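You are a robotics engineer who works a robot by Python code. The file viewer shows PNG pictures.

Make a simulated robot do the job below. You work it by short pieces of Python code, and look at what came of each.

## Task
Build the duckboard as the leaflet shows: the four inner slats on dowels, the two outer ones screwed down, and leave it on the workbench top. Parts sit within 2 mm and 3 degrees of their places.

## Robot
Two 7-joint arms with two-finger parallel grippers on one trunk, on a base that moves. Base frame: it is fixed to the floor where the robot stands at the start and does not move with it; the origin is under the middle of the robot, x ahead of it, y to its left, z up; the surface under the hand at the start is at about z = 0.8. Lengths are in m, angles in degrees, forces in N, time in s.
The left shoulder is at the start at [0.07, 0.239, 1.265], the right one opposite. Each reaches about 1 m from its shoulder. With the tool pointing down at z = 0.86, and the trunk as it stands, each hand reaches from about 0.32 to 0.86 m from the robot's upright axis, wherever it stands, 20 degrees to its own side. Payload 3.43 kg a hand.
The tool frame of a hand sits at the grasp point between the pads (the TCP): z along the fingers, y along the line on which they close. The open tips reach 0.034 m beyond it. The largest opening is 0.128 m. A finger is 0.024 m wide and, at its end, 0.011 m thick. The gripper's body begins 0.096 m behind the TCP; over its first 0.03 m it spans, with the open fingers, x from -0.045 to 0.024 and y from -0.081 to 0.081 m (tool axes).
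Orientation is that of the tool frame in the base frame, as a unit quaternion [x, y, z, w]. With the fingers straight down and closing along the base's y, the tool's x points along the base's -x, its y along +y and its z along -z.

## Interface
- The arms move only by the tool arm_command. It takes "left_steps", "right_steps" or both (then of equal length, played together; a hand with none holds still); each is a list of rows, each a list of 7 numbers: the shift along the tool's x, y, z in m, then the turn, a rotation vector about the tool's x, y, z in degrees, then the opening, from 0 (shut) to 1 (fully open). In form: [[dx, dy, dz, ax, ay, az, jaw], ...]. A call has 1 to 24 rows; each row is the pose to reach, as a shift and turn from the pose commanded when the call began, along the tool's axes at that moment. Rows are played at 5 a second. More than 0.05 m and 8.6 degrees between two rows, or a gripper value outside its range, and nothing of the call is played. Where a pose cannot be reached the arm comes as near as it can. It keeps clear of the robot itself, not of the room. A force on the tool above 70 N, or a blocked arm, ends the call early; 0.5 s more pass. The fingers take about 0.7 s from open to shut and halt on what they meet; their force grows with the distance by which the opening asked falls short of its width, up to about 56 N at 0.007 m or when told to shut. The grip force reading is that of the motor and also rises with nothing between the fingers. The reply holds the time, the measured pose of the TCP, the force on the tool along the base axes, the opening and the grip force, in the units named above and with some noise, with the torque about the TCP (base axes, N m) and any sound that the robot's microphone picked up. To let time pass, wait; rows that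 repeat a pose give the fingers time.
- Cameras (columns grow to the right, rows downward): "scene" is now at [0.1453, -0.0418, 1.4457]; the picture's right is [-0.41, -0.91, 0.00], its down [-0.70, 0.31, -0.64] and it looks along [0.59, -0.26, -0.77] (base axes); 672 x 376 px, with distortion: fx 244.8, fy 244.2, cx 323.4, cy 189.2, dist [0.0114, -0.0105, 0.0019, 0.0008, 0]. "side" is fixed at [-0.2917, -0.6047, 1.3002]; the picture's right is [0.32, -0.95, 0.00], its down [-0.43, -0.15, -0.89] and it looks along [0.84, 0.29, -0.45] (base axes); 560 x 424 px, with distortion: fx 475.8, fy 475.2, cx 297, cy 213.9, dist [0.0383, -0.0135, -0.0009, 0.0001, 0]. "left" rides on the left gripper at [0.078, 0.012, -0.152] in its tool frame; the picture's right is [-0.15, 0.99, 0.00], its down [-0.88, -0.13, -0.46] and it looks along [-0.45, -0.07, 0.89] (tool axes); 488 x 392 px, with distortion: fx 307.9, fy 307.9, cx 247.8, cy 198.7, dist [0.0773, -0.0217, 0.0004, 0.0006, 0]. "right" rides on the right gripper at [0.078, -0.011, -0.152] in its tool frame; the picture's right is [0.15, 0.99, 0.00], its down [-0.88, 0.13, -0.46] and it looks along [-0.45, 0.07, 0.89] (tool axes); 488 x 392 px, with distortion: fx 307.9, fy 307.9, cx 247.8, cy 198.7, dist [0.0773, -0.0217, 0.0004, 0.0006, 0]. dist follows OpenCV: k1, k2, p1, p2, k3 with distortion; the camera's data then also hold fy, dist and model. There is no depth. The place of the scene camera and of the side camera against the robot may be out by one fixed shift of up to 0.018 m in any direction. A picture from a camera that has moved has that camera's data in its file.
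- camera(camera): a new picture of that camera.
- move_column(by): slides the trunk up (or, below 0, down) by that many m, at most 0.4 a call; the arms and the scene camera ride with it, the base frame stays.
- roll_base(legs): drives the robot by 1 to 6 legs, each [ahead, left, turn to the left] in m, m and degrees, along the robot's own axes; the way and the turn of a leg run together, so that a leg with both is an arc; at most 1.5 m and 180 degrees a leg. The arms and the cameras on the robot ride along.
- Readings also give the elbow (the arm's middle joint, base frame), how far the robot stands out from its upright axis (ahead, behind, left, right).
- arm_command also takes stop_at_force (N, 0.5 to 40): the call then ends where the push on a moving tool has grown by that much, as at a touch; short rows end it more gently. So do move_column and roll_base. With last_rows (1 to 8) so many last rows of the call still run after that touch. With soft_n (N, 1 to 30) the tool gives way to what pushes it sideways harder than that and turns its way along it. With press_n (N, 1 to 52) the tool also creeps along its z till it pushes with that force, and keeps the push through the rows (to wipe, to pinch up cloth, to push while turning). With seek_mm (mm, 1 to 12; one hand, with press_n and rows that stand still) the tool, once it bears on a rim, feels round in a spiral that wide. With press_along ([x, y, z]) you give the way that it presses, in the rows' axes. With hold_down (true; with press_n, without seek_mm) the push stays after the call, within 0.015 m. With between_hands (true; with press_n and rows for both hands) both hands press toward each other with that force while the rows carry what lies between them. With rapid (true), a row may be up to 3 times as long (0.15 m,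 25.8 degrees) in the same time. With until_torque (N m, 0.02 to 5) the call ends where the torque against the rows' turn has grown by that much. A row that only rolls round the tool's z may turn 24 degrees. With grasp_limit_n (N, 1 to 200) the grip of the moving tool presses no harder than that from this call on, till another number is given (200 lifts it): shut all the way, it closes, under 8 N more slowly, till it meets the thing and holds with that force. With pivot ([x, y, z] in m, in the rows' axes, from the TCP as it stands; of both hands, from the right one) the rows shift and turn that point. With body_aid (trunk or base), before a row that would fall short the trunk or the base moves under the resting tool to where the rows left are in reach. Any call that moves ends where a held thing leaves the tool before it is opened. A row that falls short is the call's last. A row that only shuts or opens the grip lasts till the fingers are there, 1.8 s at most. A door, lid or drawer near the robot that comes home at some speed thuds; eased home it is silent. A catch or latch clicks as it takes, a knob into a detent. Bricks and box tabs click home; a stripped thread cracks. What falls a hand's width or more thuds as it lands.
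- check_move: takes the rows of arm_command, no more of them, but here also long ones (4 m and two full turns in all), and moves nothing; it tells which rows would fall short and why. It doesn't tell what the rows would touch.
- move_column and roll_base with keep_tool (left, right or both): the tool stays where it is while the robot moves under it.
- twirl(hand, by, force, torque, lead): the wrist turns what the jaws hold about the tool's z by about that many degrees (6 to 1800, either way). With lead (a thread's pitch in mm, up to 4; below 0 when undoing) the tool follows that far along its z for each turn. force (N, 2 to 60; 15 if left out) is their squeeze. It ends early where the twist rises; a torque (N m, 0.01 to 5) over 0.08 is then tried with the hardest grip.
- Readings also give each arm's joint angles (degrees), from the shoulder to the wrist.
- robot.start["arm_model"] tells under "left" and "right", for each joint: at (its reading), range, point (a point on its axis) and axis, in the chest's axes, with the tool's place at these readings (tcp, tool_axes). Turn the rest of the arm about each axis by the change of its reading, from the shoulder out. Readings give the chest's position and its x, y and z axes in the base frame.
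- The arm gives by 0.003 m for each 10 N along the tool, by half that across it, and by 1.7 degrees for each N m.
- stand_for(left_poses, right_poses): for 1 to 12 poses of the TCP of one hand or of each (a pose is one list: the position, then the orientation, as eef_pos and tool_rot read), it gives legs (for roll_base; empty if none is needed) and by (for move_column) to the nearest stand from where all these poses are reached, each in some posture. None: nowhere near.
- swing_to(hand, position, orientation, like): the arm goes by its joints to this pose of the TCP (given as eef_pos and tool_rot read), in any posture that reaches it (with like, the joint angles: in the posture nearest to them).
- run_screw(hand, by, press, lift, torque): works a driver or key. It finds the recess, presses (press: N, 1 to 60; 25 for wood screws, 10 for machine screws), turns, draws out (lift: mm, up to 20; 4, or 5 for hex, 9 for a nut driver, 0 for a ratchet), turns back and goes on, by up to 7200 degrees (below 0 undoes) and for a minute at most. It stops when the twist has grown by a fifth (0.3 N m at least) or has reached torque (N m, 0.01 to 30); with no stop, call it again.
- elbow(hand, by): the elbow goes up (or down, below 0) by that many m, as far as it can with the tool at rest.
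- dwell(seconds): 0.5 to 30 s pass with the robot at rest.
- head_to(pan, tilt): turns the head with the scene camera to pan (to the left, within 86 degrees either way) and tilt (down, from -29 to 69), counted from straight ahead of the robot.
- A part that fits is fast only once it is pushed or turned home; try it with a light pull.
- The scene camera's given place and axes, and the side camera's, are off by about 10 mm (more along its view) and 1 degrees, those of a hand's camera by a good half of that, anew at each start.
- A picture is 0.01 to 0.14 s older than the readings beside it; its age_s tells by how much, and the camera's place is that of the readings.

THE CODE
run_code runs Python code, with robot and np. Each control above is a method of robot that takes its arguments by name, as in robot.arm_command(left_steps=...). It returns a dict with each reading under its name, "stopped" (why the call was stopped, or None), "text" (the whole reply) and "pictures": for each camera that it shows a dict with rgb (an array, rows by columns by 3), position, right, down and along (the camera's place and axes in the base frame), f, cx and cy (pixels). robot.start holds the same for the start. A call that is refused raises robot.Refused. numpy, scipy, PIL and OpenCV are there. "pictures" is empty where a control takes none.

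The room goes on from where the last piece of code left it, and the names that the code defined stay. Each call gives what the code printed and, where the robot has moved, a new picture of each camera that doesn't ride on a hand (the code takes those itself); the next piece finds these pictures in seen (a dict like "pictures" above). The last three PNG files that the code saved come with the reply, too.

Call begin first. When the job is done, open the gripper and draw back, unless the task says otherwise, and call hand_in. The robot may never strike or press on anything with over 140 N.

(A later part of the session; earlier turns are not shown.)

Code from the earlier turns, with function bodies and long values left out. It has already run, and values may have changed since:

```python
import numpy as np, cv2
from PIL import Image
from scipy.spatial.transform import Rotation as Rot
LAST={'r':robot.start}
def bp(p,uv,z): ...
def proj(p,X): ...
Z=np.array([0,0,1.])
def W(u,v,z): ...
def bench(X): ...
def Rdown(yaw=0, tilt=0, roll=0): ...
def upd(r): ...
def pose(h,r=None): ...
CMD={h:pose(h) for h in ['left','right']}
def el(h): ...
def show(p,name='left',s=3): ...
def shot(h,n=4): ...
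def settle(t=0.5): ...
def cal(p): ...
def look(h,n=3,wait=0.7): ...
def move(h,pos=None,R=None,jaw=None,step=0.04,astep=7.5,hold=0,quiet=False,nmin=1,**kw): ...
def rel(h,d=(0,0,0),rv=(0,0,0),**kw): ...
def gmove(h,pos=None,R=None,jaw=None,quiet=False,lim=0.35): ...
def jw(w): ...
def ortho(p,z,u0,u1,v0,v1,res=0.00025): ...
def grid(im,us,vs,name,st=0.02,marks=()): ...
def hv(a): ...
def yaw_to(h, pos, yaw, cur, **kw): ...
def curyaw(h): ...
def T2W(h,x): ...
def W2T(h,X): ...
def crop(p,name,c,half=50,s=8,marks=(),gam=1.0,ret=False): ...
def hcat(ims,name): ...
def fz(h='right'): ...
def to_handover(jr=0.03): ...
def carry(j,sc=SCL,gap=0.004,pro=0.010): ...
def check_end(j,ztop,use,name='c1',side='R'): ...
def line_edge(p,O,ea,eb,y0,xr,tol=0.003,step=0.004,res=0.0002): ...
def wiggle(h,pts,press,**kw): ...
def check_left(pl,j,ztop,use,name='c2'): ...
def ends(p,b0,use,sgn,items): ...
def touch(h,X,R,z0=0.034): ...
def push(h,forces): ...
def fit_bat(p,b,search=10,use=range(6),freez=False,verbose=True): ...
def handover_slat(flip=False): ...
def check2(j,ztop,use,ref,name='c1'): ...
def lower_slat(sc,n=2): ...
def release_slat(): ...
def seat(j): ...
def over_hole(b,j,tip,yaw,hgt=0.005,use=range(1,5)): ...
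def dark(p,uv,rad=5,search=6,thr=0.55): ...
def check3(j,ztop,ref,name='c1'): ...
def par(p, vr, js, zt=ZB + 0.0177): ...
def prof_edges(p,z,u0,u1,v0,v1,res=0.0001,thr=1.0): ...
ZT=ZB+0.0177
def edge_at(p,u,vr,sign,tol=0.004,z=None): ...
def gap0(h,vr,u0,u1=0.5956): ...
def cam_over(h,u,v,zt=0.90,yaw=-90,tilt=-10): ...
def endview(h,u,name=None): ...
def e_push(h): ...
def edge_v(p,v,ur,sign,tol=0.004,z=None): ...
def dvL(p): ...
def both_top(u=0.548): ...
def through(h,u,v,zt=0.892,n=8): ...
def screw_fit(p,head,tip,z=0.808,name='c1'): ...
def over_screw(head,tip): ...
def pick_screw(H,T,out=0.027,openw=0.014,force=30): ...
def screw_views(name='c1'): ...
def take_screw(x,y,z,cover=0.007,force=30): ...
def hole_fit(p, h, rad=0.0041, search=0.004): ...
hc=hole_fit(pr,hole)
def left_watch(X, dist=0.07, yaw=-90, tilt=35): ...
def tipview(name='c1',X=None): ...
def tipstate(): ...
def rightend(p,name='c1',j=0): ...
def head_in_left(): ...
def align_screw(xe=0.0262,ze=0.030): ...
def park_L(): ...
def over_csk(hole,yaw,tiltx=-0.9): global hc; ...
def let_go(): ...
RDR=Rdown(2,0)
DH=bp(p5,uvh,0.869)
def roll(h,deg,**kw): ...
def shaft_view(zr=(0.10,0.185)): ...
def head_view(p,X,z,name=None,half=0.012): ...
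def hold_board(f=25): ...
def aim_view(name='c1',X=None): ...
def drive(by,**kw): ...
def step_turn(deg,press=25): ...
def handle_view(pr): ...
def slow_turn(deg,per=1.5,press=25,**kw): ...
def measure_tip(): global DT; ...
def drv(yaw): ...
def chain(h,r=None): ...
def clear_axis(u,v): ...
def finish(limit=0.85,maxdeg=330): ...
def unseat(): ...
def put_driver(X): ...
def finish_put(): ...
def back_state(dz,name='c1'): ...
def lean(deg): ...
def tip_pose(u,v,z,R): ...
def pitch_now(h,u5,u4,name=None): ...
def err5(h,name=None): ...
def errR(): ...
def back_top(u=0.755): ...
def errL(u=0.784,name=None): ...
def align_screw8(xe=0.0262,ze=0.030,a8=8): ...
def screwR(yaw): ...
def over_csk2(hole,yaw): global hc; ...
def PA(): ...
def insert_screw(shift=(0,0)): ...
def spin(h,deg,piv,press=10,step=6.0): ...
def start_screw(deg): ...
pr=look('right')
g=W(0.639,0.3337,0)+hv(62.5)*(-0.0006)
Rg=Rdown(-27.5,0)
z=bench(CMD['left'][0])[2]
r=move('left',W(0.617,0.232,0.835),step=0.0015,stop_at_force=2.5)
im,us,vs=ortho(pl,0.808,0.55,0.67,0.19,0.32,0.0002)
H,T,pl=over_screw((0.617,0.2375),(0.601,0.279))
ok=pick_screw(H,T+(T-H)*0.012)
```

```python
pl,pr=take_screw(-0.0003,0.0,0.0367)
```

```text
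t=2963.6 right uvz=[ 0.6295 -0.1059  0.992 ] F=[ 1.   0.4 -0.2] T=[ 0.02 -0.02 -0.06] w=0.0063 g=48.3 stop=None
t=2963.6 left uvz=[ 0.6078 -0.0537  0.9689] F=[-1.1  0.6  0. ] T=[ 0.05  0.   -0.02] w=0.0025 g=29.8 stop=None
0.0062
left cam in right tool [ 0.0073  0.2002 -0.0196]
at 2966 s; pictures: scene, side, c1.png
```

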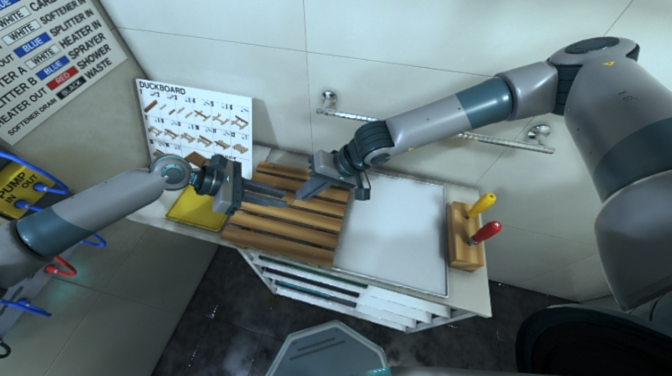

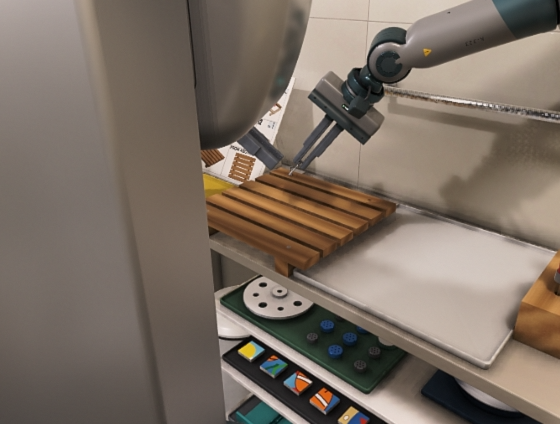

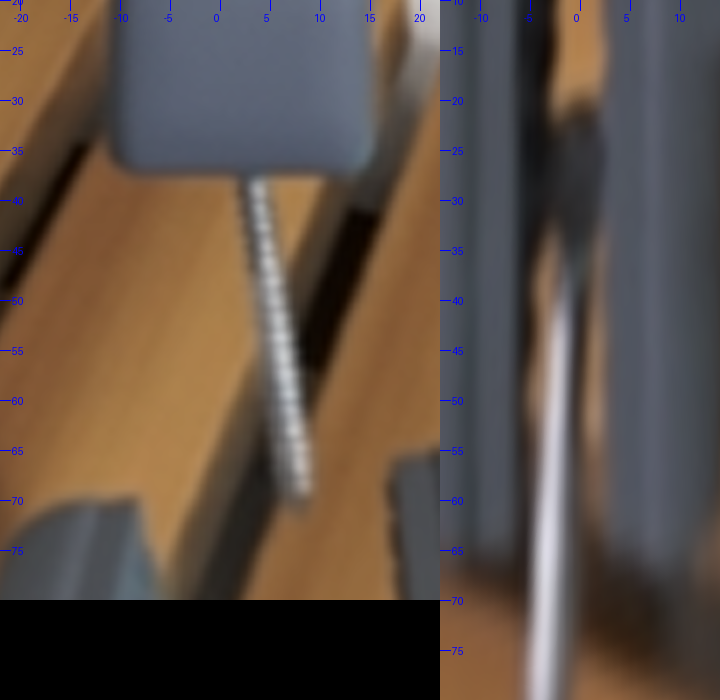

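```python
TIP=np.array([0.0059,0.0021,0.0708]); SA=np.array([np.sin(np.radians(7.9)),0.045,np.cos(np.radians(7.9))])
park_L(); r=upd(robot.elbow(hand='left',by=0.05)); el('left')
pr=over_csk2(W(0.7832,-0.1505,ZT),0)
```

```text
elbow [0.263  0.3345 1.3514] [88.6, 39.7, -112.6, 81.2, 92.3, -66.3, 71.1]
[-0.     0.    -1.001]
t=2981.3 right uvz=[ 0.7849 -0.1507  0.942 ] F=[ 0.4  0.6 -0.3] T=[ 0.03  0.02 -0.01] w=0.0062 g=48.0 stop=None
  elbow [ 0.7541 -0.4434  1.3429] [88.6, 29.7, -118.1, 95.9, -103.2, 65.0, -78.4]
hole [ 0.783  -0.1507  0.85  ] r 0.0039000000000000003
tip [ 0.7827 -0.1508  0.8533] above slat 0.0033
at 2984 s; pictures: scene, side, c1.png
```

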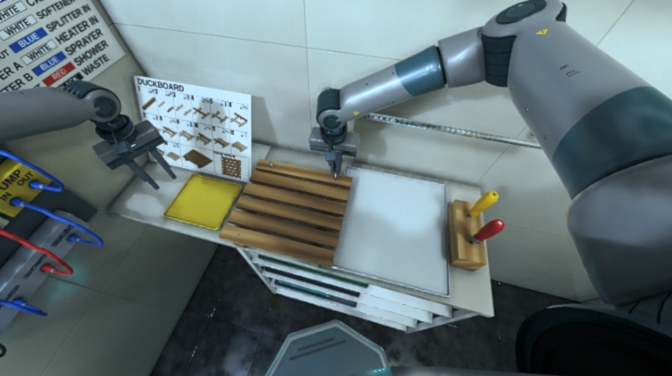

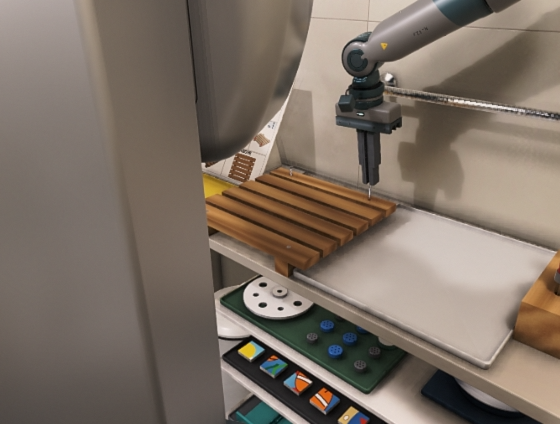

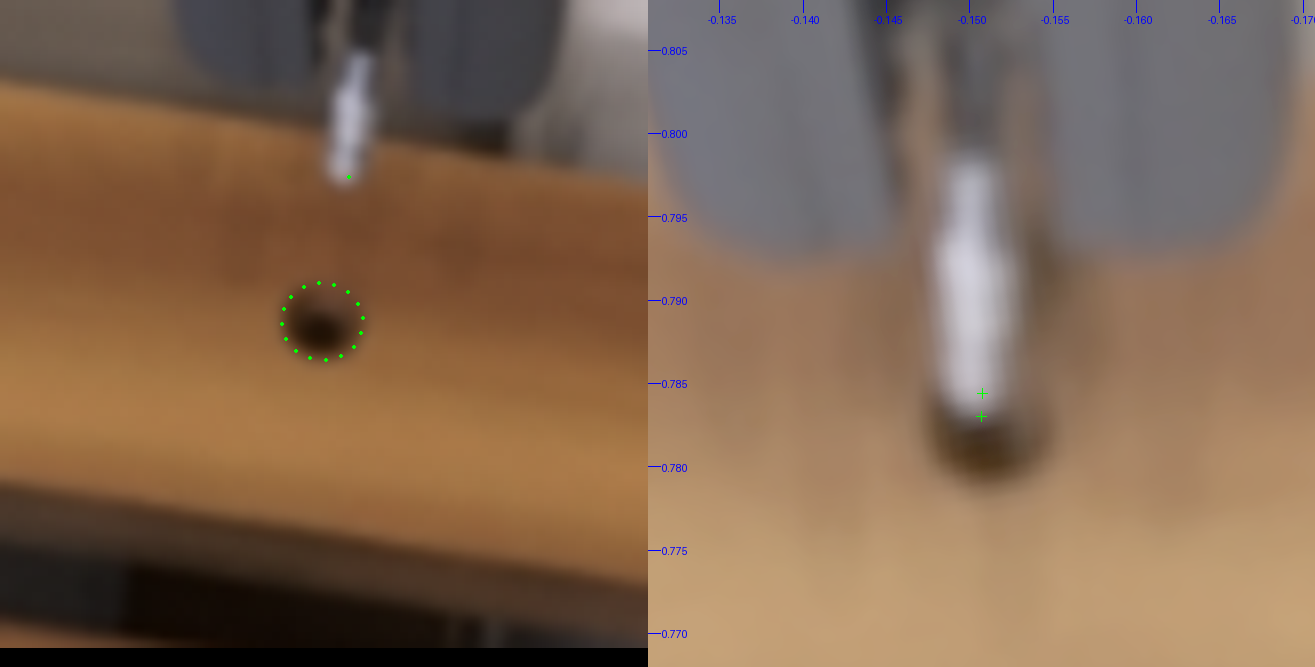

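```python
rel('right',(0,-0.0005,0),quiet=True,hold=1); h_=insert_screw()
```

```text
tip [ 0.7827 -0.1514  0.8529] above batten 0.0206 F [ 0.5 -0.7  0. ] [ 0.02 -0.01  0.  ]
tip [ 0.7842 -0.151   0.8471] above batten 0.0148 F [-0.   0.3 -0.5] [-0.05 -0.    0.02]
tip [ 0.7832 -0.1506  0.8396] above batten 0.0073 F [-0.   0.1  0.2] [ 0.01 -0.01 -0.01]
tip [ 0.7845 -0.1515  0.8336] above batten 0.0013 F [-0.1  0.4 -0.4] [0.04 0.03 0.  ]
tip [ 0.782  -0.1506  0.8293] above batten -0.0030 F [-1.8 -0.2  2.6] [0.03 0.04 0.01]
tip [ 0.782  -0.1505  0.8292] above batten -0.0031 F [-0.5  1.1  5.4] [-0.   -0.02 -0.03]
at 2996 s; pictures: scene, side
```

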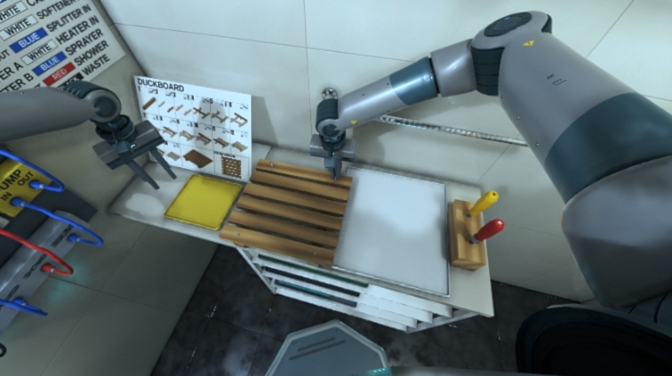

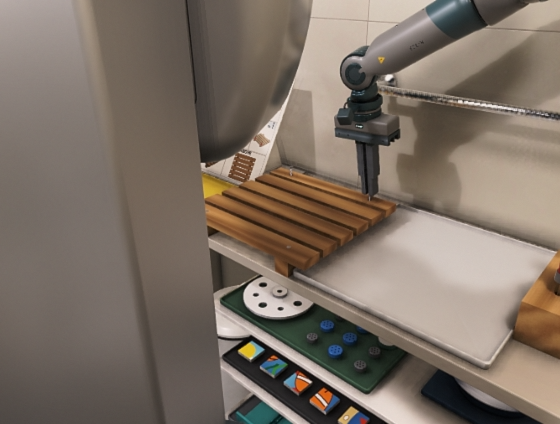

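```python
t,Rr=CMD['right']; piv=t+Rr.apply(TIP-SA*0.025); r=spin('right',-22,piv,press=3); tipstate()
held=start_screw(48)
rel('right',(0,0,-0.001),quiet=True,hold=1)
move('right',jaw=jw(0.02),hold=3,quiet=True); print(fz('right'))
look('right',n=1); r=rel('right',(-0.003,0,0.016),step=0.004,stop_at_force=5)
r=rel('right',(-0.03,0,0.014),step=0.005,stop_at_force=5)
pr=look('right'); show(pr,'c2',2)
```

```text
None right joints allow a turn about the tool's z of: [320.0, -80.0] | stops so far: 1
tip [ 0.7831 -0.1509  0.8293] above batten -0.0030 F [-0.4  0.3  3.4] [ 0.04 -0.   -0.02]
tip [ 0.7834 -0.1508  0.8291] above batten -0.0032 F [-0.4 -1.  10.4] [-0.06  0.04  0.01]
None right joints allow a turn about the tool's z of: [270.0, -110.0] | stops so far: 1
tip [ 0.7836 -0.1516  0.8293] above batten -0.0030 F [-0.4  0.   9.6] [-0.04 -0.01 -0.01]
  elbow [ 0.7488 -0.4192  1.2985] [82.1, 26.8, -114.8, 88.9, -103.5, 68.7, -55.6]
tip [ 0.7835 -0.1513  0.8293] above batten -0.0030 F [-1.3  0.6  7.2] [0.02 0.05 0.02]
tip [ 0.7833 -0.1515  0.8293] above batten -0.0030 F [-0.3 -0.1  5.2] [ 0.06 -0.02  0.  ]
tip [ 0.783  -0.1518  0.8293] above batten -0.0030 F [-0.4  1.   4. ] [ 0.04 -0.    0.  ]
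tip [ 0.7832 -0.1525  0.8284] above batten -0.0039 F [-0.2  1.4  1.2] [0.07 0.02 0.02]
  SHORT 0.006 0.2 [82.2, 27.1, -114.8, 89.5, -103.7, 68.6, -55.3] right joints allow a turn about the tool's z of: [270.0, -110.0] | stops so far: 1
tip [ 0.7833 -0.1526  0.8284] above batten -0.0039 F [-1.   1.2 -0.4] [ 0.06 -0.05  0.01]
tip [ 0.7826 -0.1527  0.8288] above batten -0.0035 F [-1.   0.  -1.5] [0.05 0.09 0.02]
holds
(array([-0.9,  0.3, -0.1]), array([-0.01, -0.01, -0.05]))
t=3010.7 right uvz=[ 0.7765 -0.149   0.9166] F=[ 0.   0.3 -0.1] T=[ 0.03  0.03 -0.02] w=0.0201 g=0.1 stop=None
t=3012.6 right uvz=[ 0.7463 -0.1482  0.9304] F=[ 0.3 -0.6 -0.6] T=[-0.02  0.02 -0.02] w=0.0201 g=0.0 stop=None
at 3013 s; pictures: scene, side, c2.png
```

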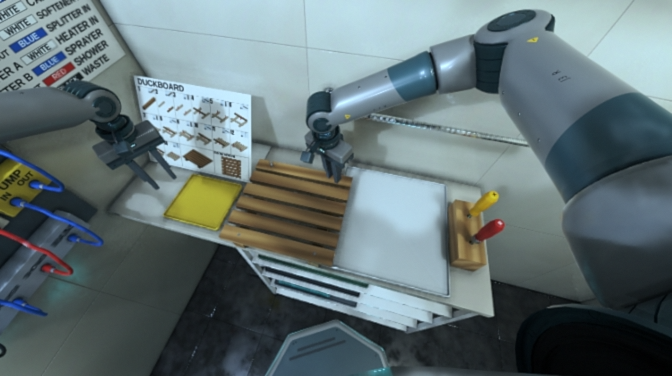

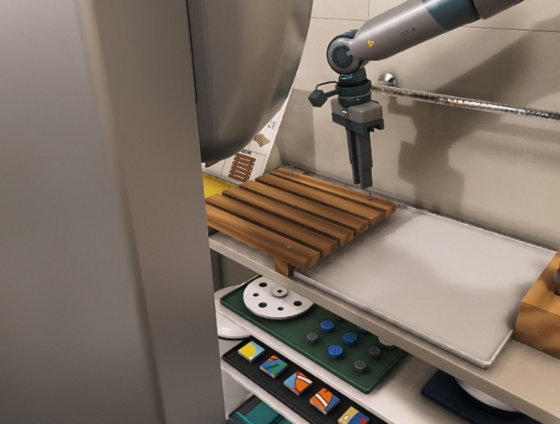

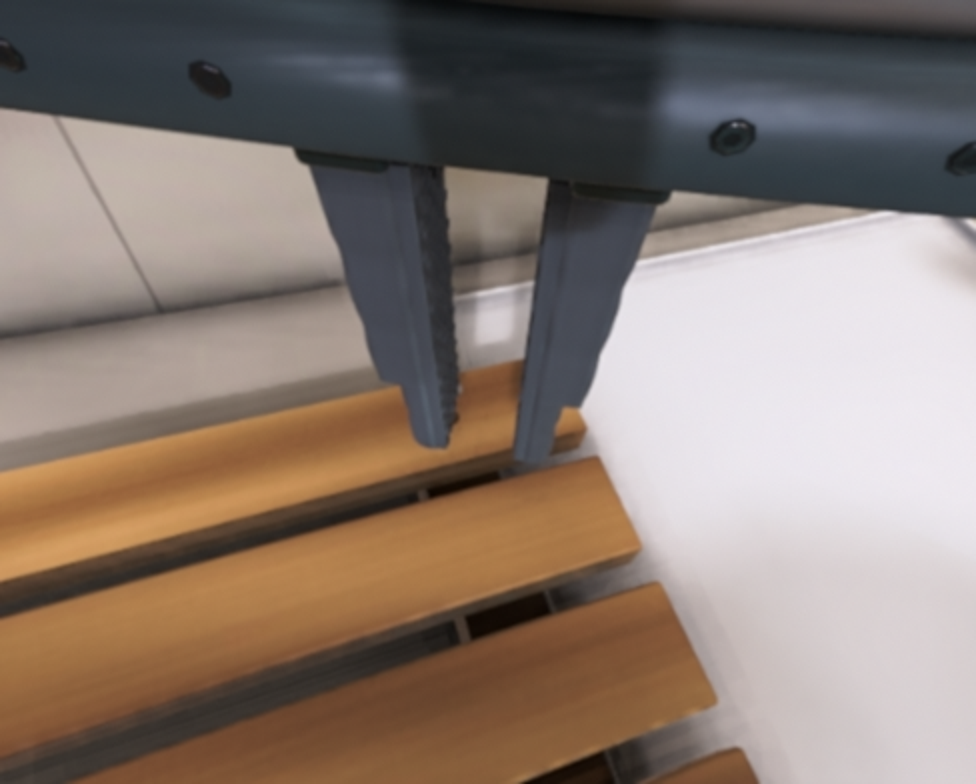

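```python
gmove('right',W(0.68,-0.22,0.99),Rdown(0,0),quiet=True,jaw=jw(0.05))
cz=LAST['r']['chest position'][2]; r=upd(robot.move_column(by=round(1.40-cz,3),keep_tool='both')); print(r['stopped'],cz,r['chest position']); CMD['left']=pose('left'); CMD['right']=pose('right')
gmove('right',W(0.69,-0.38,1.05),Rdown(0,0),quiet=True); gmove('right',W(0.67,-0.50,1.055),RDR,quiet=True)
gmove('right',W(0.69,-0.566,1.045),RDR,jaw=jw(0.05))
def cross_fit(p,u=0.648,v=-0.568):
    im,us,vs=ortho(p,0.9953,u-0.025,u+0.025,v-0.025,v+0.025,0.0001); g=im[...,1].astype(float); r_=im[...,0].astype(float)
    red=((r_>1.8*g)&(r_>35)).astype(np.uint8); fill=cv2.morphologyEx(red,cv2.MORPH_CLOSE,cv2.getStructuringElement(cv2.MORPH_ELLIPSE,(71,71)))>0
    m=fill&(red==0); n,lab,st,cen=cv2.connectedComponentsWithStats(m.astype(np.uint8)); k=1+st[1:,4].argmax(); yy,xx=np.nonzero(lab==k); c=(us[yy].mean(),vs[xx].mean())
    z=((us[yy]-c[0])+1j*(vs[xx]-c[1])); ang=np.degrees(np.angle((z**4).sum()))/4
    return c,ang,grid(im,us,vs,None,0.01,[c])
p=look('right',4); c,ang,I1=cross_fit(p); print(c,ang)
gmove('right',W(0.65,-0.566,1.04),RDR,quiet=True); p=look('right',4); c2,ang2,I2=cross_fit(p); print(c2,ang2); hcat([I1,I2],'c1')
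```

```text
None 1.3721 [0.0279, -0.3309, 1.3968]
t=3020.9 right uvz=[ 0.6892 -0.5665  1.0451] F=[ 0.1 -0.2  0.7] T=[-0.03 -0.03 -0.03] w=0.0501 g=0.1 stop=None
  elbow [ 0.5288 -0.849   1.3772] [97.0, 96.3, -117.4, 130.7, -104.4, 75.3, -115.8]
(np.float64(0.6482666203542925), np.float64(-0.5707863667940226)) 2.064605374789994
(np.float64(0.6471599765258245), np.float64(-0.5710970154258855)) 2.758127864139778
at 3023 s; pictures: scene, side, c1.png
```

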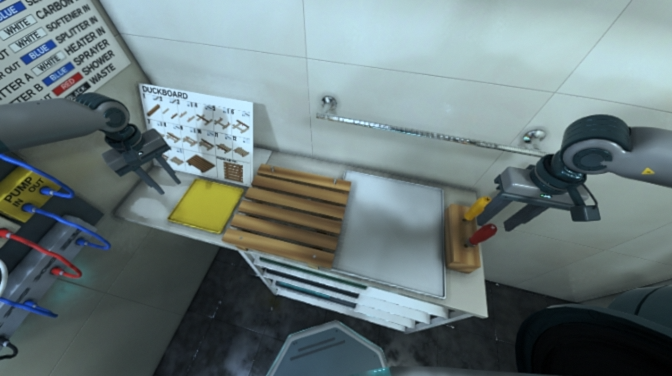

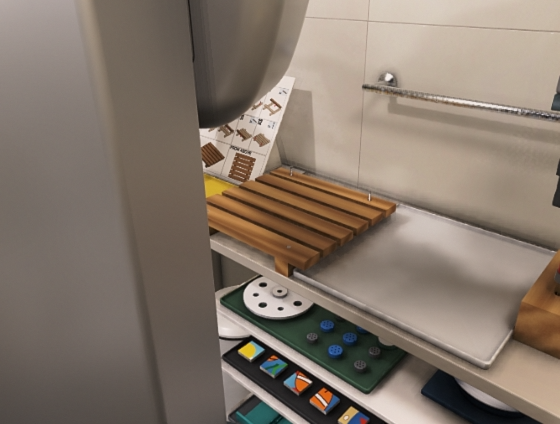

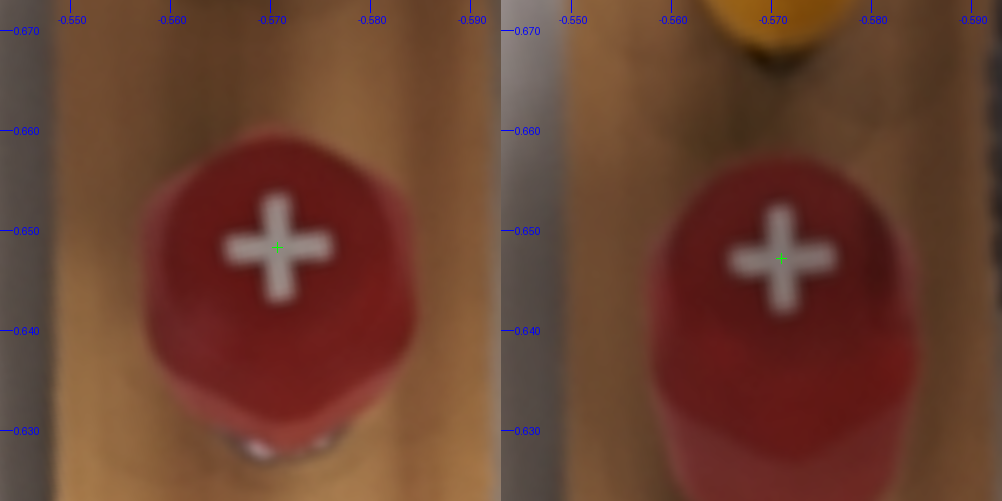

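```python
DR=W(0.6474,-0.5663,0.971)
move('right',DR+Z*0.066,RDR,jaw=jw(0.05),quiet=True,hold=1)
r=move('right',DR,RDR,step=0.006,stop_at_force=5); assert not r['stopped']
r=move('right',jaw=0,hold=4,grasp_limit_n=200); p=look('right'); DRPOSE=CMD['right']
r=rel('right',(0,0,0.04),step=0.005,stop_at_force=8); assert not r['stopped']
r=rel('right',(0,0,0.048),step=0.005,stop_at_force=8); assert not r['stopped']
p=look('right',4); handle_view(p).save('c2.png')
gmove('right',W(0.67,-0.50,1.075),RDR,quiet=True); gmove('right',W(0.69,-0.38,1.08),Rdown(0,0),quiet=True)
gmove('right',W(0.63,-0.12,1.085),Rdown(0,0),quiet=True)
gmove('left',W(0.60,0.20,0.97),Rdown(0,0),quiet=True,jaw=jw(0.11))
yaw_to('left',W(0.61,0.13,0.96),-90,curyaw('left'))
gmove('left',W(0.62,0.03,0.94),Rdown(-90,20),quiet=True)
gmove('left',W(0.62,-0.03,0.93),Rdown(-90,40),quiet=True)
SV=measure_tip()
```

```text
t=3027.7 right uvz=[ 0.6498 -0.5672  0.9711] F=[-0.1  0.1  0. ] T=[-0.01 -0.02  0.  ] w=0.0501 g=0.1 stop=None
t=3029.1 right uvz=[ 0.6497 -0.5672  0.9711] F=[0.4 0.4 0. ] T=[0.02 0.01 0.  ] w=0.0266 g=56.1 stop=None
t=3032.2 right uvz=[ 0.6485 -0.567   1.0112] F=[ 0.2  0.  -1.1] T=[-0.07  0.05  0.02] w=0.0266 g=55.9 stop=None
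t=3034.7 right uvz=[ 0.6494 -0.5658  1.0598] F=[ 0.4 -0.1 -1.5] T=[ 0.    0.02 -0.01] w=0.0266 g=56.1 stop=None
t=3050.6 left uvz=[0.6105 0.1317 0.9601] F=[-0.3 -0.4  0.1] T=[ 0.    0.   -0.05] w=0.1104 g=0.0 stop=None
  elbow [0.3528 0.2801 1.3598] [85.9, 25.6, -116.7, 90.8, 85.1, -61.7, -52.7]
  elbow [ 0.7566 -0.4292  1.3834] [89.5, 28.6, -101.9, 116.7, -96.3, 79.4, -61.1]
[array([ 1.  ,  0.02, -0.  ]), array([ 0.02, -1.  , -0.  ]), array([-1.  , -0.02,  0.  ]), array([-0.02,  1.  , -0.  ])]
at 3065 s; pictures: scene, side, c2.png, c1.png
```

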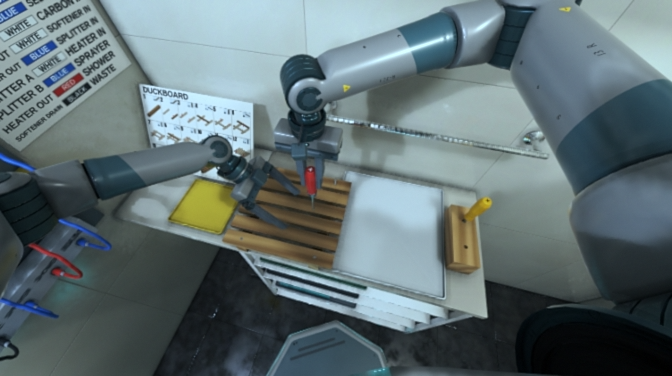

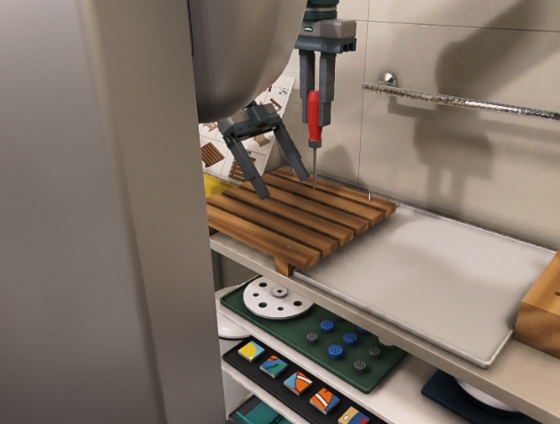

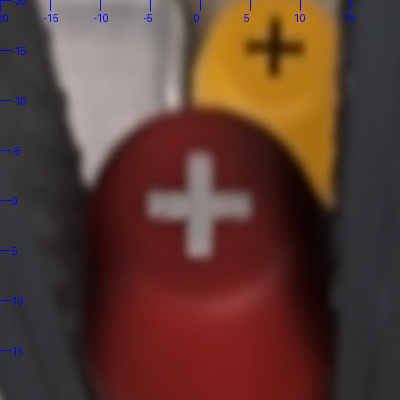

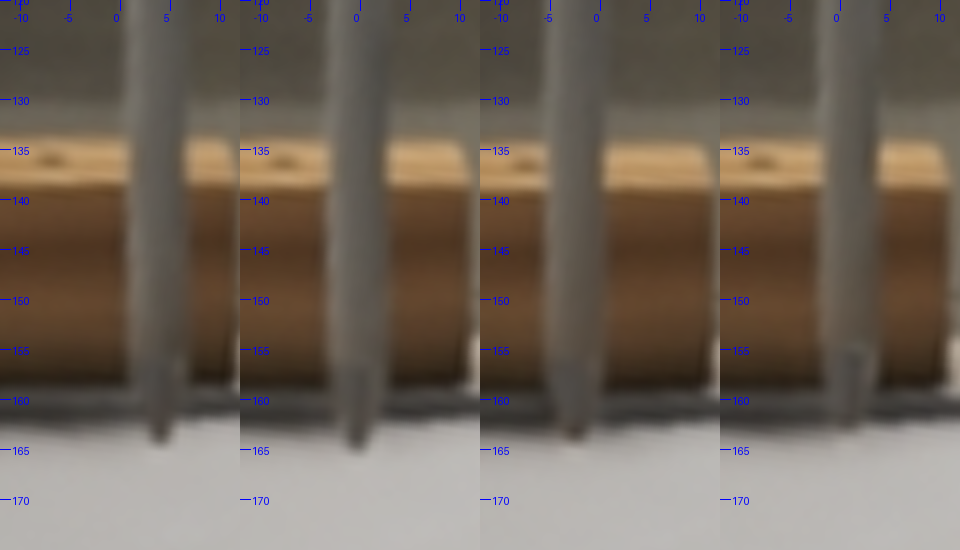

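```python
DT=np.array([0.0033,0.0005,0.1646])
gmove('left',W(0.62,0.03,0.94),Rdown(-90,35),quiet=True)
gmove('right',W(0.69,-0.38,1.08),Rdown(0,0),quiet=True); gmove('right',W(0.67,-0.50,1.075),RDR,quiet=True)
def to_block():
    gmove('right',DH+Z*0.03+W(0.012,0,0)-RDR.apply(DT),RDR,quiet=True)
    pr=look('right',4); uvh=dark(pr,proj(pr,DH),5,6); X=bp(pr,uvh,0.869); print('hole',bench(X))
    move('right',X+Z*0.008-RDR.apply(DT),RDR,step=0.008,quiet=True)
    pr=look('right',4); tp=T2W('right',DT); d=X-tp; d[2]=0; print('left to do',bench(d)); move('right',CMD['right'][0]+d,quiet=True,hold=2)
    r=rel('right',(0,0,-0.078),step=0.002,stop_at_force=4); tz=(pose('right')[0]+pose('right')[1].apply(DT))[2]; print('tip z',tz); return tz<0.812
ok=to_block()
def cross_tool(n=4):
    p=look('right',n); zt=0.9953; t,Rr=CMD['right']; c,ang,I=cross_fit(p,bench(t)[0],bench(t)[1]); q=W2T('right',W(c[0],c[1],zt)); print('cross in tool',q.round(4),'ang %.1f'%ang); return q,I
if ok:
    q0,I0=cross_tool()
    move('right',jaw=jw(0.036),hold=4,quiet=True); settle(1.0); q1,I1=cross_tool(); hcat([I0,I1],'c1')
```

```text
hole [ 0.6469 -0.565   0.869 ]
left to do [-0.0001  0.0005  0.    ]
t=3084.4 right uvz=[ 0.6501 -0.5654  0.9704] F=[-0.8 -0.4  0.3] T=[-0.08  0.07  0.01] w=0.0266 g=55.8 stop=stopped in row 15 (right hand): the force on the tool changed by as much as was asked; the commanded pose now lies on the row's line, as far along as the tool got
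tip z 0.8058036450004751
cross in tool [ 0.0006  0.0001 -0.0249] ang 1.6
cross in tool [-0.0001 -0.0042 -0.0251] ang 1.3
at 3088 s; pictures: scene, side, c1.png
```

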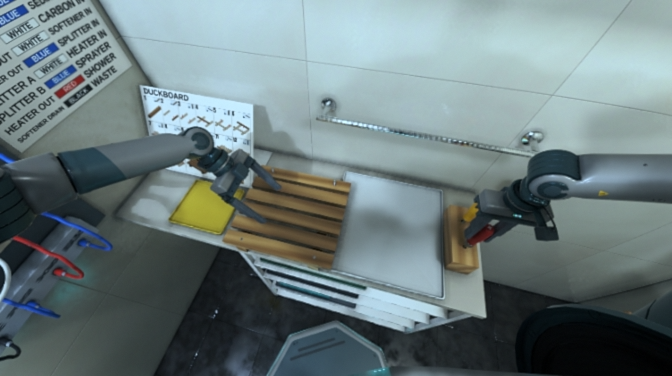

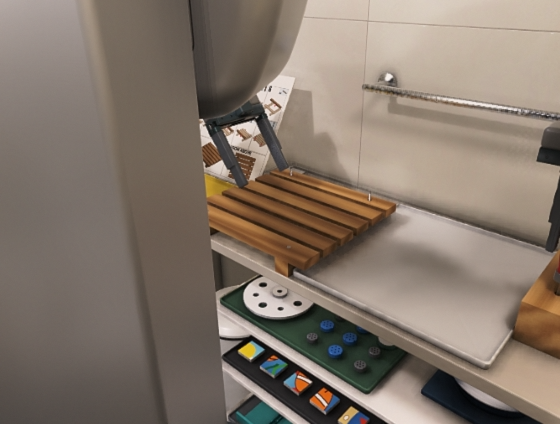

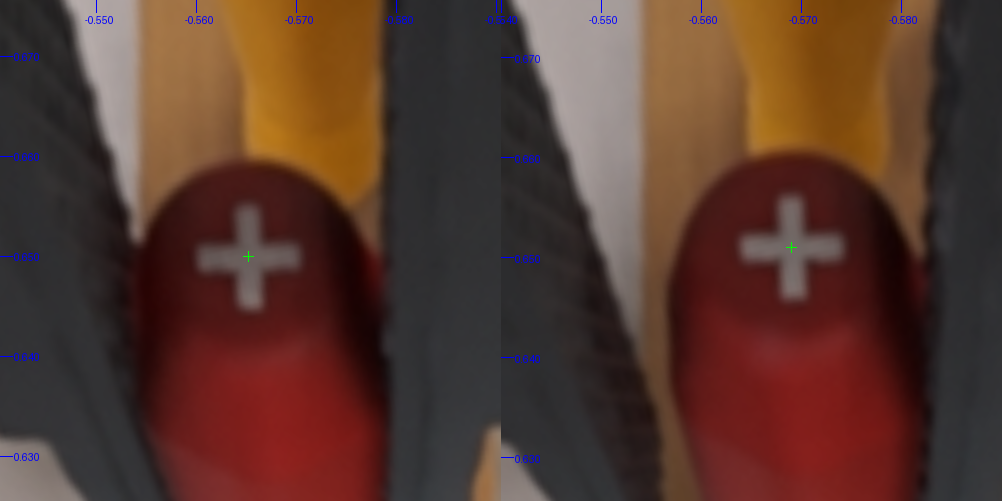

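```python
move('right',T2W('right',[0.0009,0,-0.0007]),CMD['right'][1]*Rot.from_rotvec([0,0.85,0],degrees=True),quiet=True,hold=3)
q1,I1=cross_tool()
r=move('right',jaw=0,hold=4,grasp_limit_n=200); q1,I1=cross_tool()
r=rel('right',(0,0,0.04),step=0.005,stop_at_force=8); assert not r['stopped']
r=rel('right',(0,0,0.048),step=0.005,stop_at_force=8); assert not r['stopped']
gmove('right',W(0.67,-0.50,1.075),RDR,quiet=True); gmove('right',W(0.69,-0.38,1.08),Rdown(0,0),quiet=True)
gmove('right',W(0.63,-0.12,1.085),Rdown(0,0),quiet=True)
gmove('left',W(0.62,-0.03,0.93),Rdown(-90,40),quiet=True)
SV=measure_tip()
```

```text
cross in tool [-0.0009 -0.004  -0.0239] ang 2.2
t=3091.4 right uvz=[ 0.6502 -0.5659  0.9706] F=[-0.7 -0.2  0.8] T=[-0.04  0.03  0.  ] w=0.0269 g=56.0 stop=None
cross in tool [-0.0013  0.0001 -0.0242] ang 2.4
t=3094.5 right uvz=[ 0.6505 -0.565   1.0108] F=[-0.7  0.   0.2] T=[-0.03  0.02  0.02] w=0.0269 g=56.2 stop=None
t=3097.2 right uvz=[ 0.6494 -0.5645  1.0585] F=[-0.2 -0.2 -0.7] T=[ 0.03  0.02 -0.01] w=0.0269 g=55.7 stop=None
  elbow [ 0.7524 -0.4326  1.3673] [86.0, 29.0, -97.6, 116.2, -97.4, 83.1, -62.4]
[array([1.  , 0.02, 0.  ]), array([ 0.02, -1.  , -0.  ]), array([-1.  , -0.01, -0.  ]), array([-0.01,  1.  ,  0.  ])]
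at 3114 s; pictures: scene, side, c1.png
```

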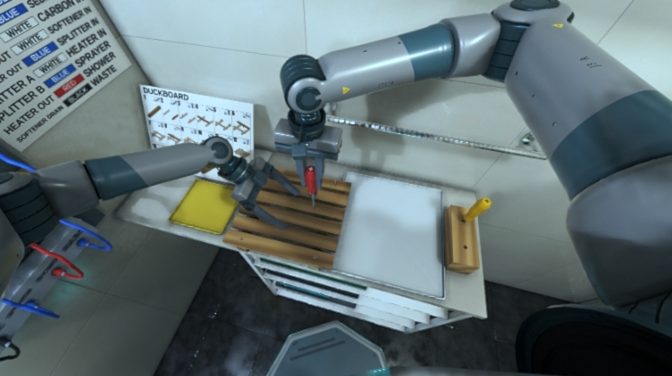

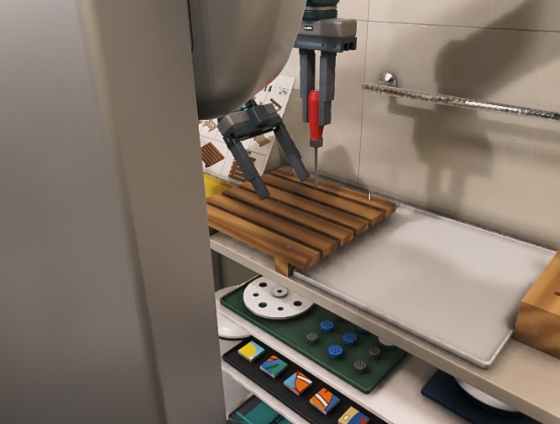

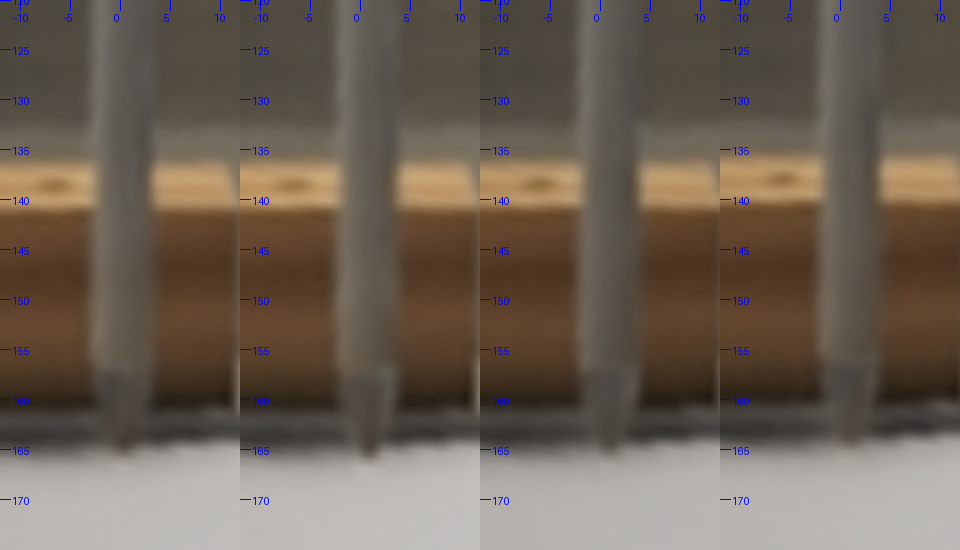

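```python
DT=np.array([-0.00035,0.00005,0.1655]); R=Rdown(0,0)
gmove('right',W(0.70,-0.17,1.085),R,quiet=True)
RL=Rdown(-62,35); FT=W(0.7025,-0.02,ZT)
gmove('left',FT+Z*0.04-RL.apply([0.012,0,0.034]),RL,jaw=jw(0.046),quiet=True)
gmove('left',FT+Z*0.02-RL.apply([0.012,0,0.034]),RL,jaw=jw(0.046)); print(chain('left').round(3)); clear_axis(0.783,-0.151)
hold_board(25)
SH=W(0.7828,-0.151,0.872)
r=move('right',SH+Z*0.03+W(0,-0.012,0)-R.apply(DT),R,step=0.005,stop_at_force=5)
r=move('right',SH+Z*0.015+W(0,-0.012,0)-R.apply(DT),R,step=0.005,stop_at_force=5); print(chain('right').round(3))
pr=look('right',6); head_view(pr,SH,0.872,'c1'); pl=cal(shot('left',3)); show(pl,'c2',2)
```

```text
t=3118.5 left uvz=[ 0.6981 -0.0124  0.9046] F=[-0.2  0.5  0. ] T=[ 0.01 -0.03 -0.04] w=0.0505 g=0.0 stop=None
  elbow [0.3613 0.2375 1.2559] [70.8, 20.3, -106.7, 77.1, 104.6, -36.0, -48.5]
[[ 0.126 -0.12   1.401]
 [ 0.088 -0.054  1.401]
 [ 0.165  0.042  1.361]
 [ 0.364  0.242  1.256]
 [ 0.459  0.218  1.201]
 [ 0.632  0.107  1.101]
 [ 0.647  0.079  1.055]
 [ 0.695 -0.013  0.907]]
nearest 0.264 [0.648 0.076 1.05 ]
t=3121.6 left uvz=[ 0.6994 -0.0118  0.8845] F=[0.4 0.7 0.6] T=[ 0.02 -0.03  0.03] w=0.0465 g=0.2 stop=stopped in row 13 (left hand): the force on the tool changed by as much as was asked; the commanded pose now lies on the row's line, as far along as the tool got
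t=3123.8 left uvz=[ 0.6993 -0.0115  0.8841] F=[-3.2  2.5 23.6] T=[-0.11 -0.03  0.04] w=0.0464 g=0.1 stop=None
left joints allow a turn about the tool's z of: [120.0, -260.0] | stops so far: 1
t=3128.4 right uvz=[ 0.7805 -0.163   1.0679] F=[-0.3 -0.2 -0.8] T=[-0.01  0.02 -0.01] w=0.0269 g=56.2 stop=None
t=3129.7 right uvz=[ 0.781  -0.1643  1.0532] F=[-1.  -0.1 -1. ] T=[ 0.   -0.02  0.02] w=0.0269 g=56.4 stop=None
[[ 0.287 -0.404  1.401]
 [ 0.325 -0.47   1.401]
 [ 0.452 -0.486  1.391]
 [ 0.752 -0.493  1.359]
 [ 0.782 -0.387  1.335]
 [ 0.778 -0.162  1.293]
 [ 0.778 -0.162  1.238]
 [ 0.778 -0.163  1.057]]
at 3130 s; pictures: scene, side, c1.png, c2.png
```

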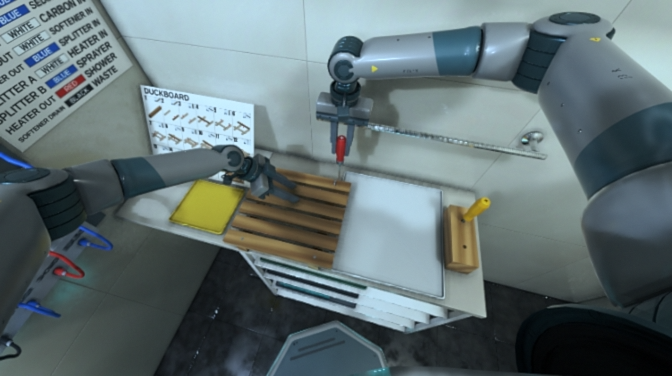

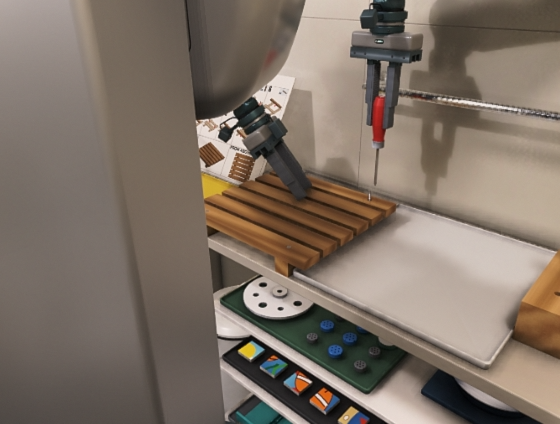

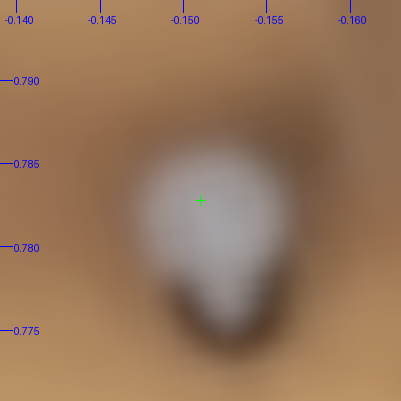

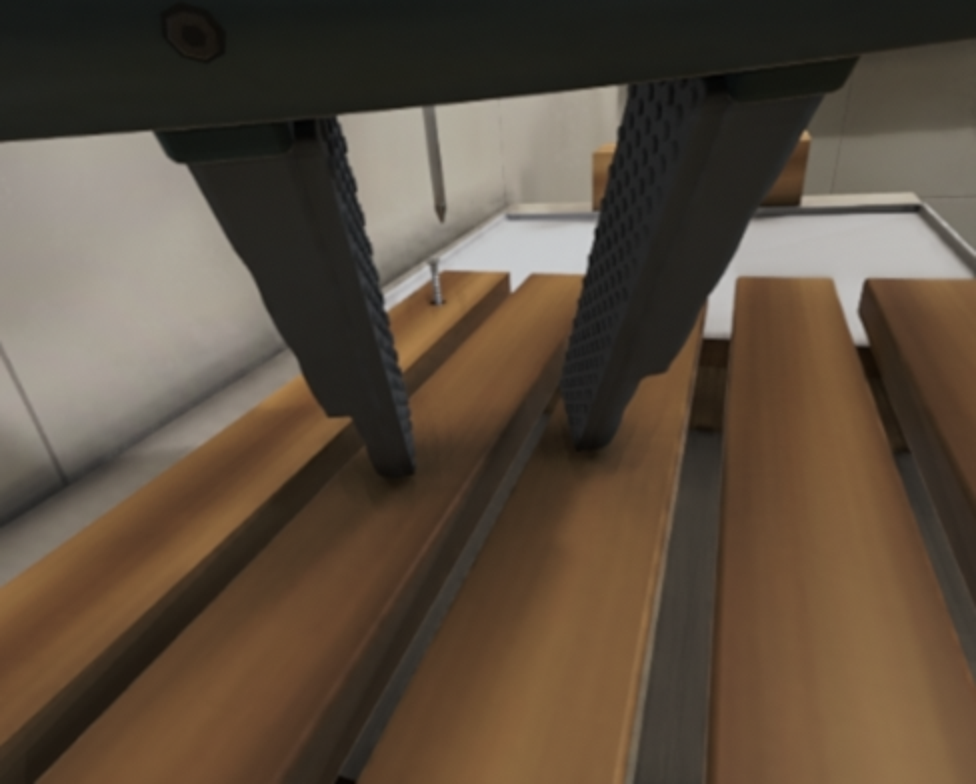

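```python
SH=W(0.7821,-0.1516,0.872)
move('right',SH+Z*0.015-R.apply(DT),R,step=0.006,quiet=True); move('right',SH+Z*0.006-R.apply(DT),R,step=0.004,quiet=True)
pl,pr=aim_view()
```

```text
picture right is [-0.89 -0.45  0.  ]
tip [ 0.7809 -0.1506  0.8786] over slat 0.0286 L [-4.9  0.6 24.7] R (array([ 0.7,  0.9, -0.4]), array([ 0.  ,  0.  , -0.02]))
at 3133 s; pictures: scene, side, c1.png
```

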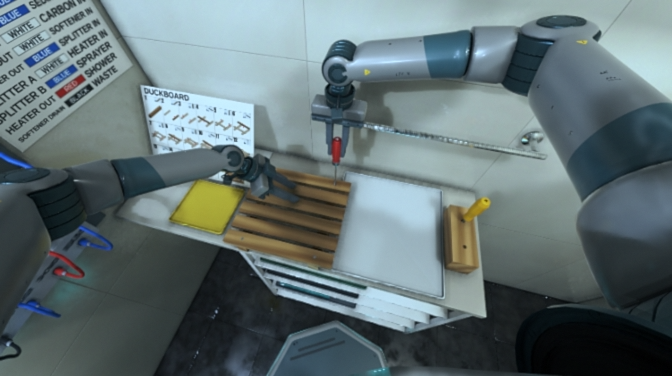

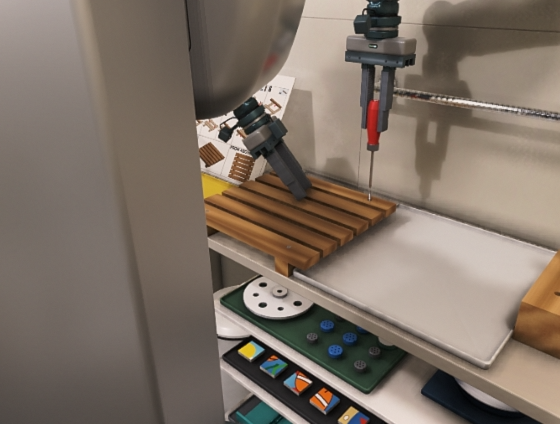

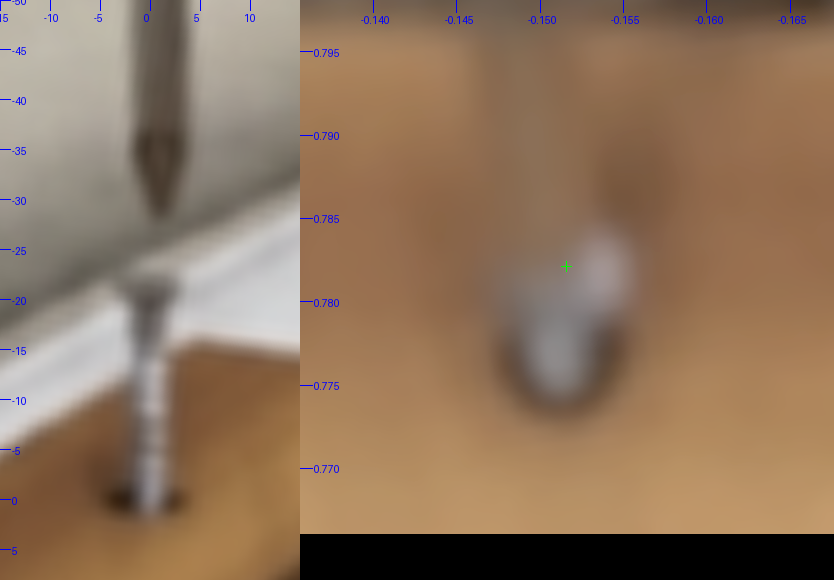

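```python
rel('right',(0.0017,-0.0006,-0.0005),quiet=True,hold=2); pl,pr=aim_view('c2')
tot=0; r=drive(720); tot+=r['turned']; print(chain('right').round(3)); pl,pr=aim_view('c1')
```

```text
picture right is [-0.89 -0.45  0.  ]
tip [ 0.7844 -0.1525  0.8774] over slat 0.0274 L [-4.5  0.7 24.5] R (array([ 0.4,  0.4, -0.4]), array([-0.  , -0.04,  0.01]))
44 s ['turned: 718.0'] None tip [ 0.7827 -0.1511  0.8659] over slat 0.0159 lean 0.2 w 0.0269 L [-4.3, 2.0, 25.4]
  elbow [ 0.7298 -0.4846  1.2459] [63.9, 34.1, -70.5, 95.0, -111.2, 95.4, 76.5]
[[ 0.286 -0.404  1.401]
 [ 0.324 -0.47   1.402]
 [ 0.443 -0.484  1.355]
 [ 0.725 -0.487  1.249]
 [ 0.763 -0.38   1.248]
 [ 0.778 -0.153  1.27 ]
 [ 0.779 -0.153  1.215]
 [ 0.78  -0.152  1.034]]
picture right is [-0.9  -0.45  0.  ]
tip [ 0.7825 -0.1511  0.8659] over slat 0.0159 L [-4.4  0.7 25.2] R (array([0.3, 1.1, 5. ]), array([ 0.24, -0.12,  0.01]))
at 3179 s; pictures: scene, side, c2.png, c1.png
```

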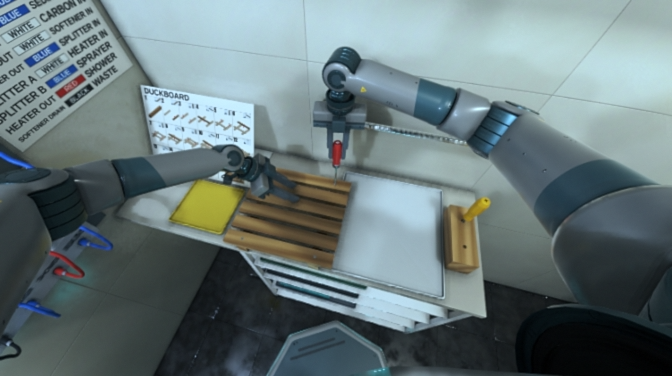

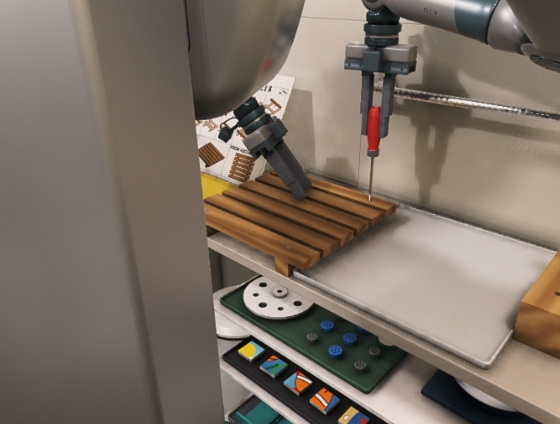

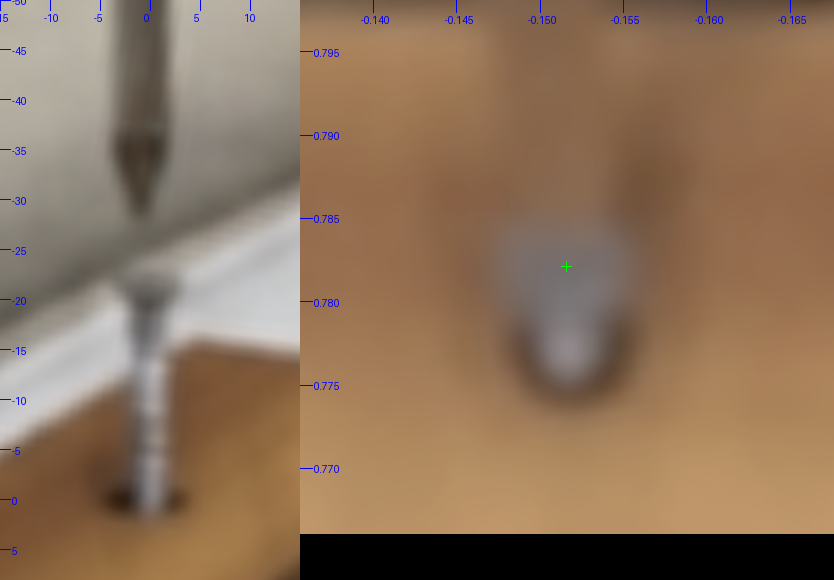

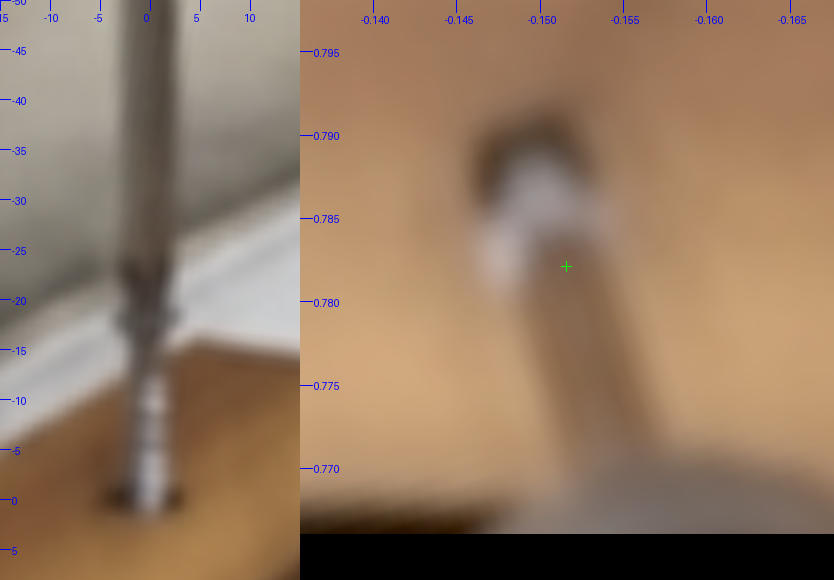

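```python
for i in range(3):
    r=drive(1000); tot+=r['turned']
    if r['stopped'] or not r['text'].rstrip().split('\n')[-1].startswith('turned'): print(r['text'][-400:]); break
print(tot); pl,pr=aim_view('c1')
```

```text
53 s ['turned: 997.0'] None tip [ 0.7827 -0.1528  0.8611] over slat 0.0111 lean 0.5 w 0.0269 L [-1.4, 1.7, 24.1]
  elbow [ 0.7296 -0.4907  1.2539] [64.8, 34.7, -72.7, 95.3, -110.5, 93.4, -4.0]
42 s ['turned: 997.0'] None tip [ 0.7832 -0.1518  0.8555] over slat 0.0055 lean 0.4 w 0.0269 L [-2.2, 0.2, 25.1]
  elbow [ 0.7075 -0.4773  1.2014] [56.5, 31.3, -60.0, 94.7, -118.1, 101.8, 97.4]
52 s ['turned: 997.0'] None tip [ 0.7838 -0.1527  0.8516] over slat 0.0016 lean 0.3 w 0.0269 L [-1.7, 0.9, 25.6]
  elbow [ 0.7394 -0.4909  1.2829] [70.4, 35.5, -82.7, 94.4, -106.3, 86.6, -95.4]
3709.0
picture right is [-0.9  -0.45  0.  ]
tip [ 0.7838 -0.1527  0.8516] over slat 0.0016 L [-2.5  0.4 25.8] R (array([0.6, 1. , 5.7]), array([0.13, 0.03, 0.  ]))
at 3327 s; pictures: scene, side, c1.png
```

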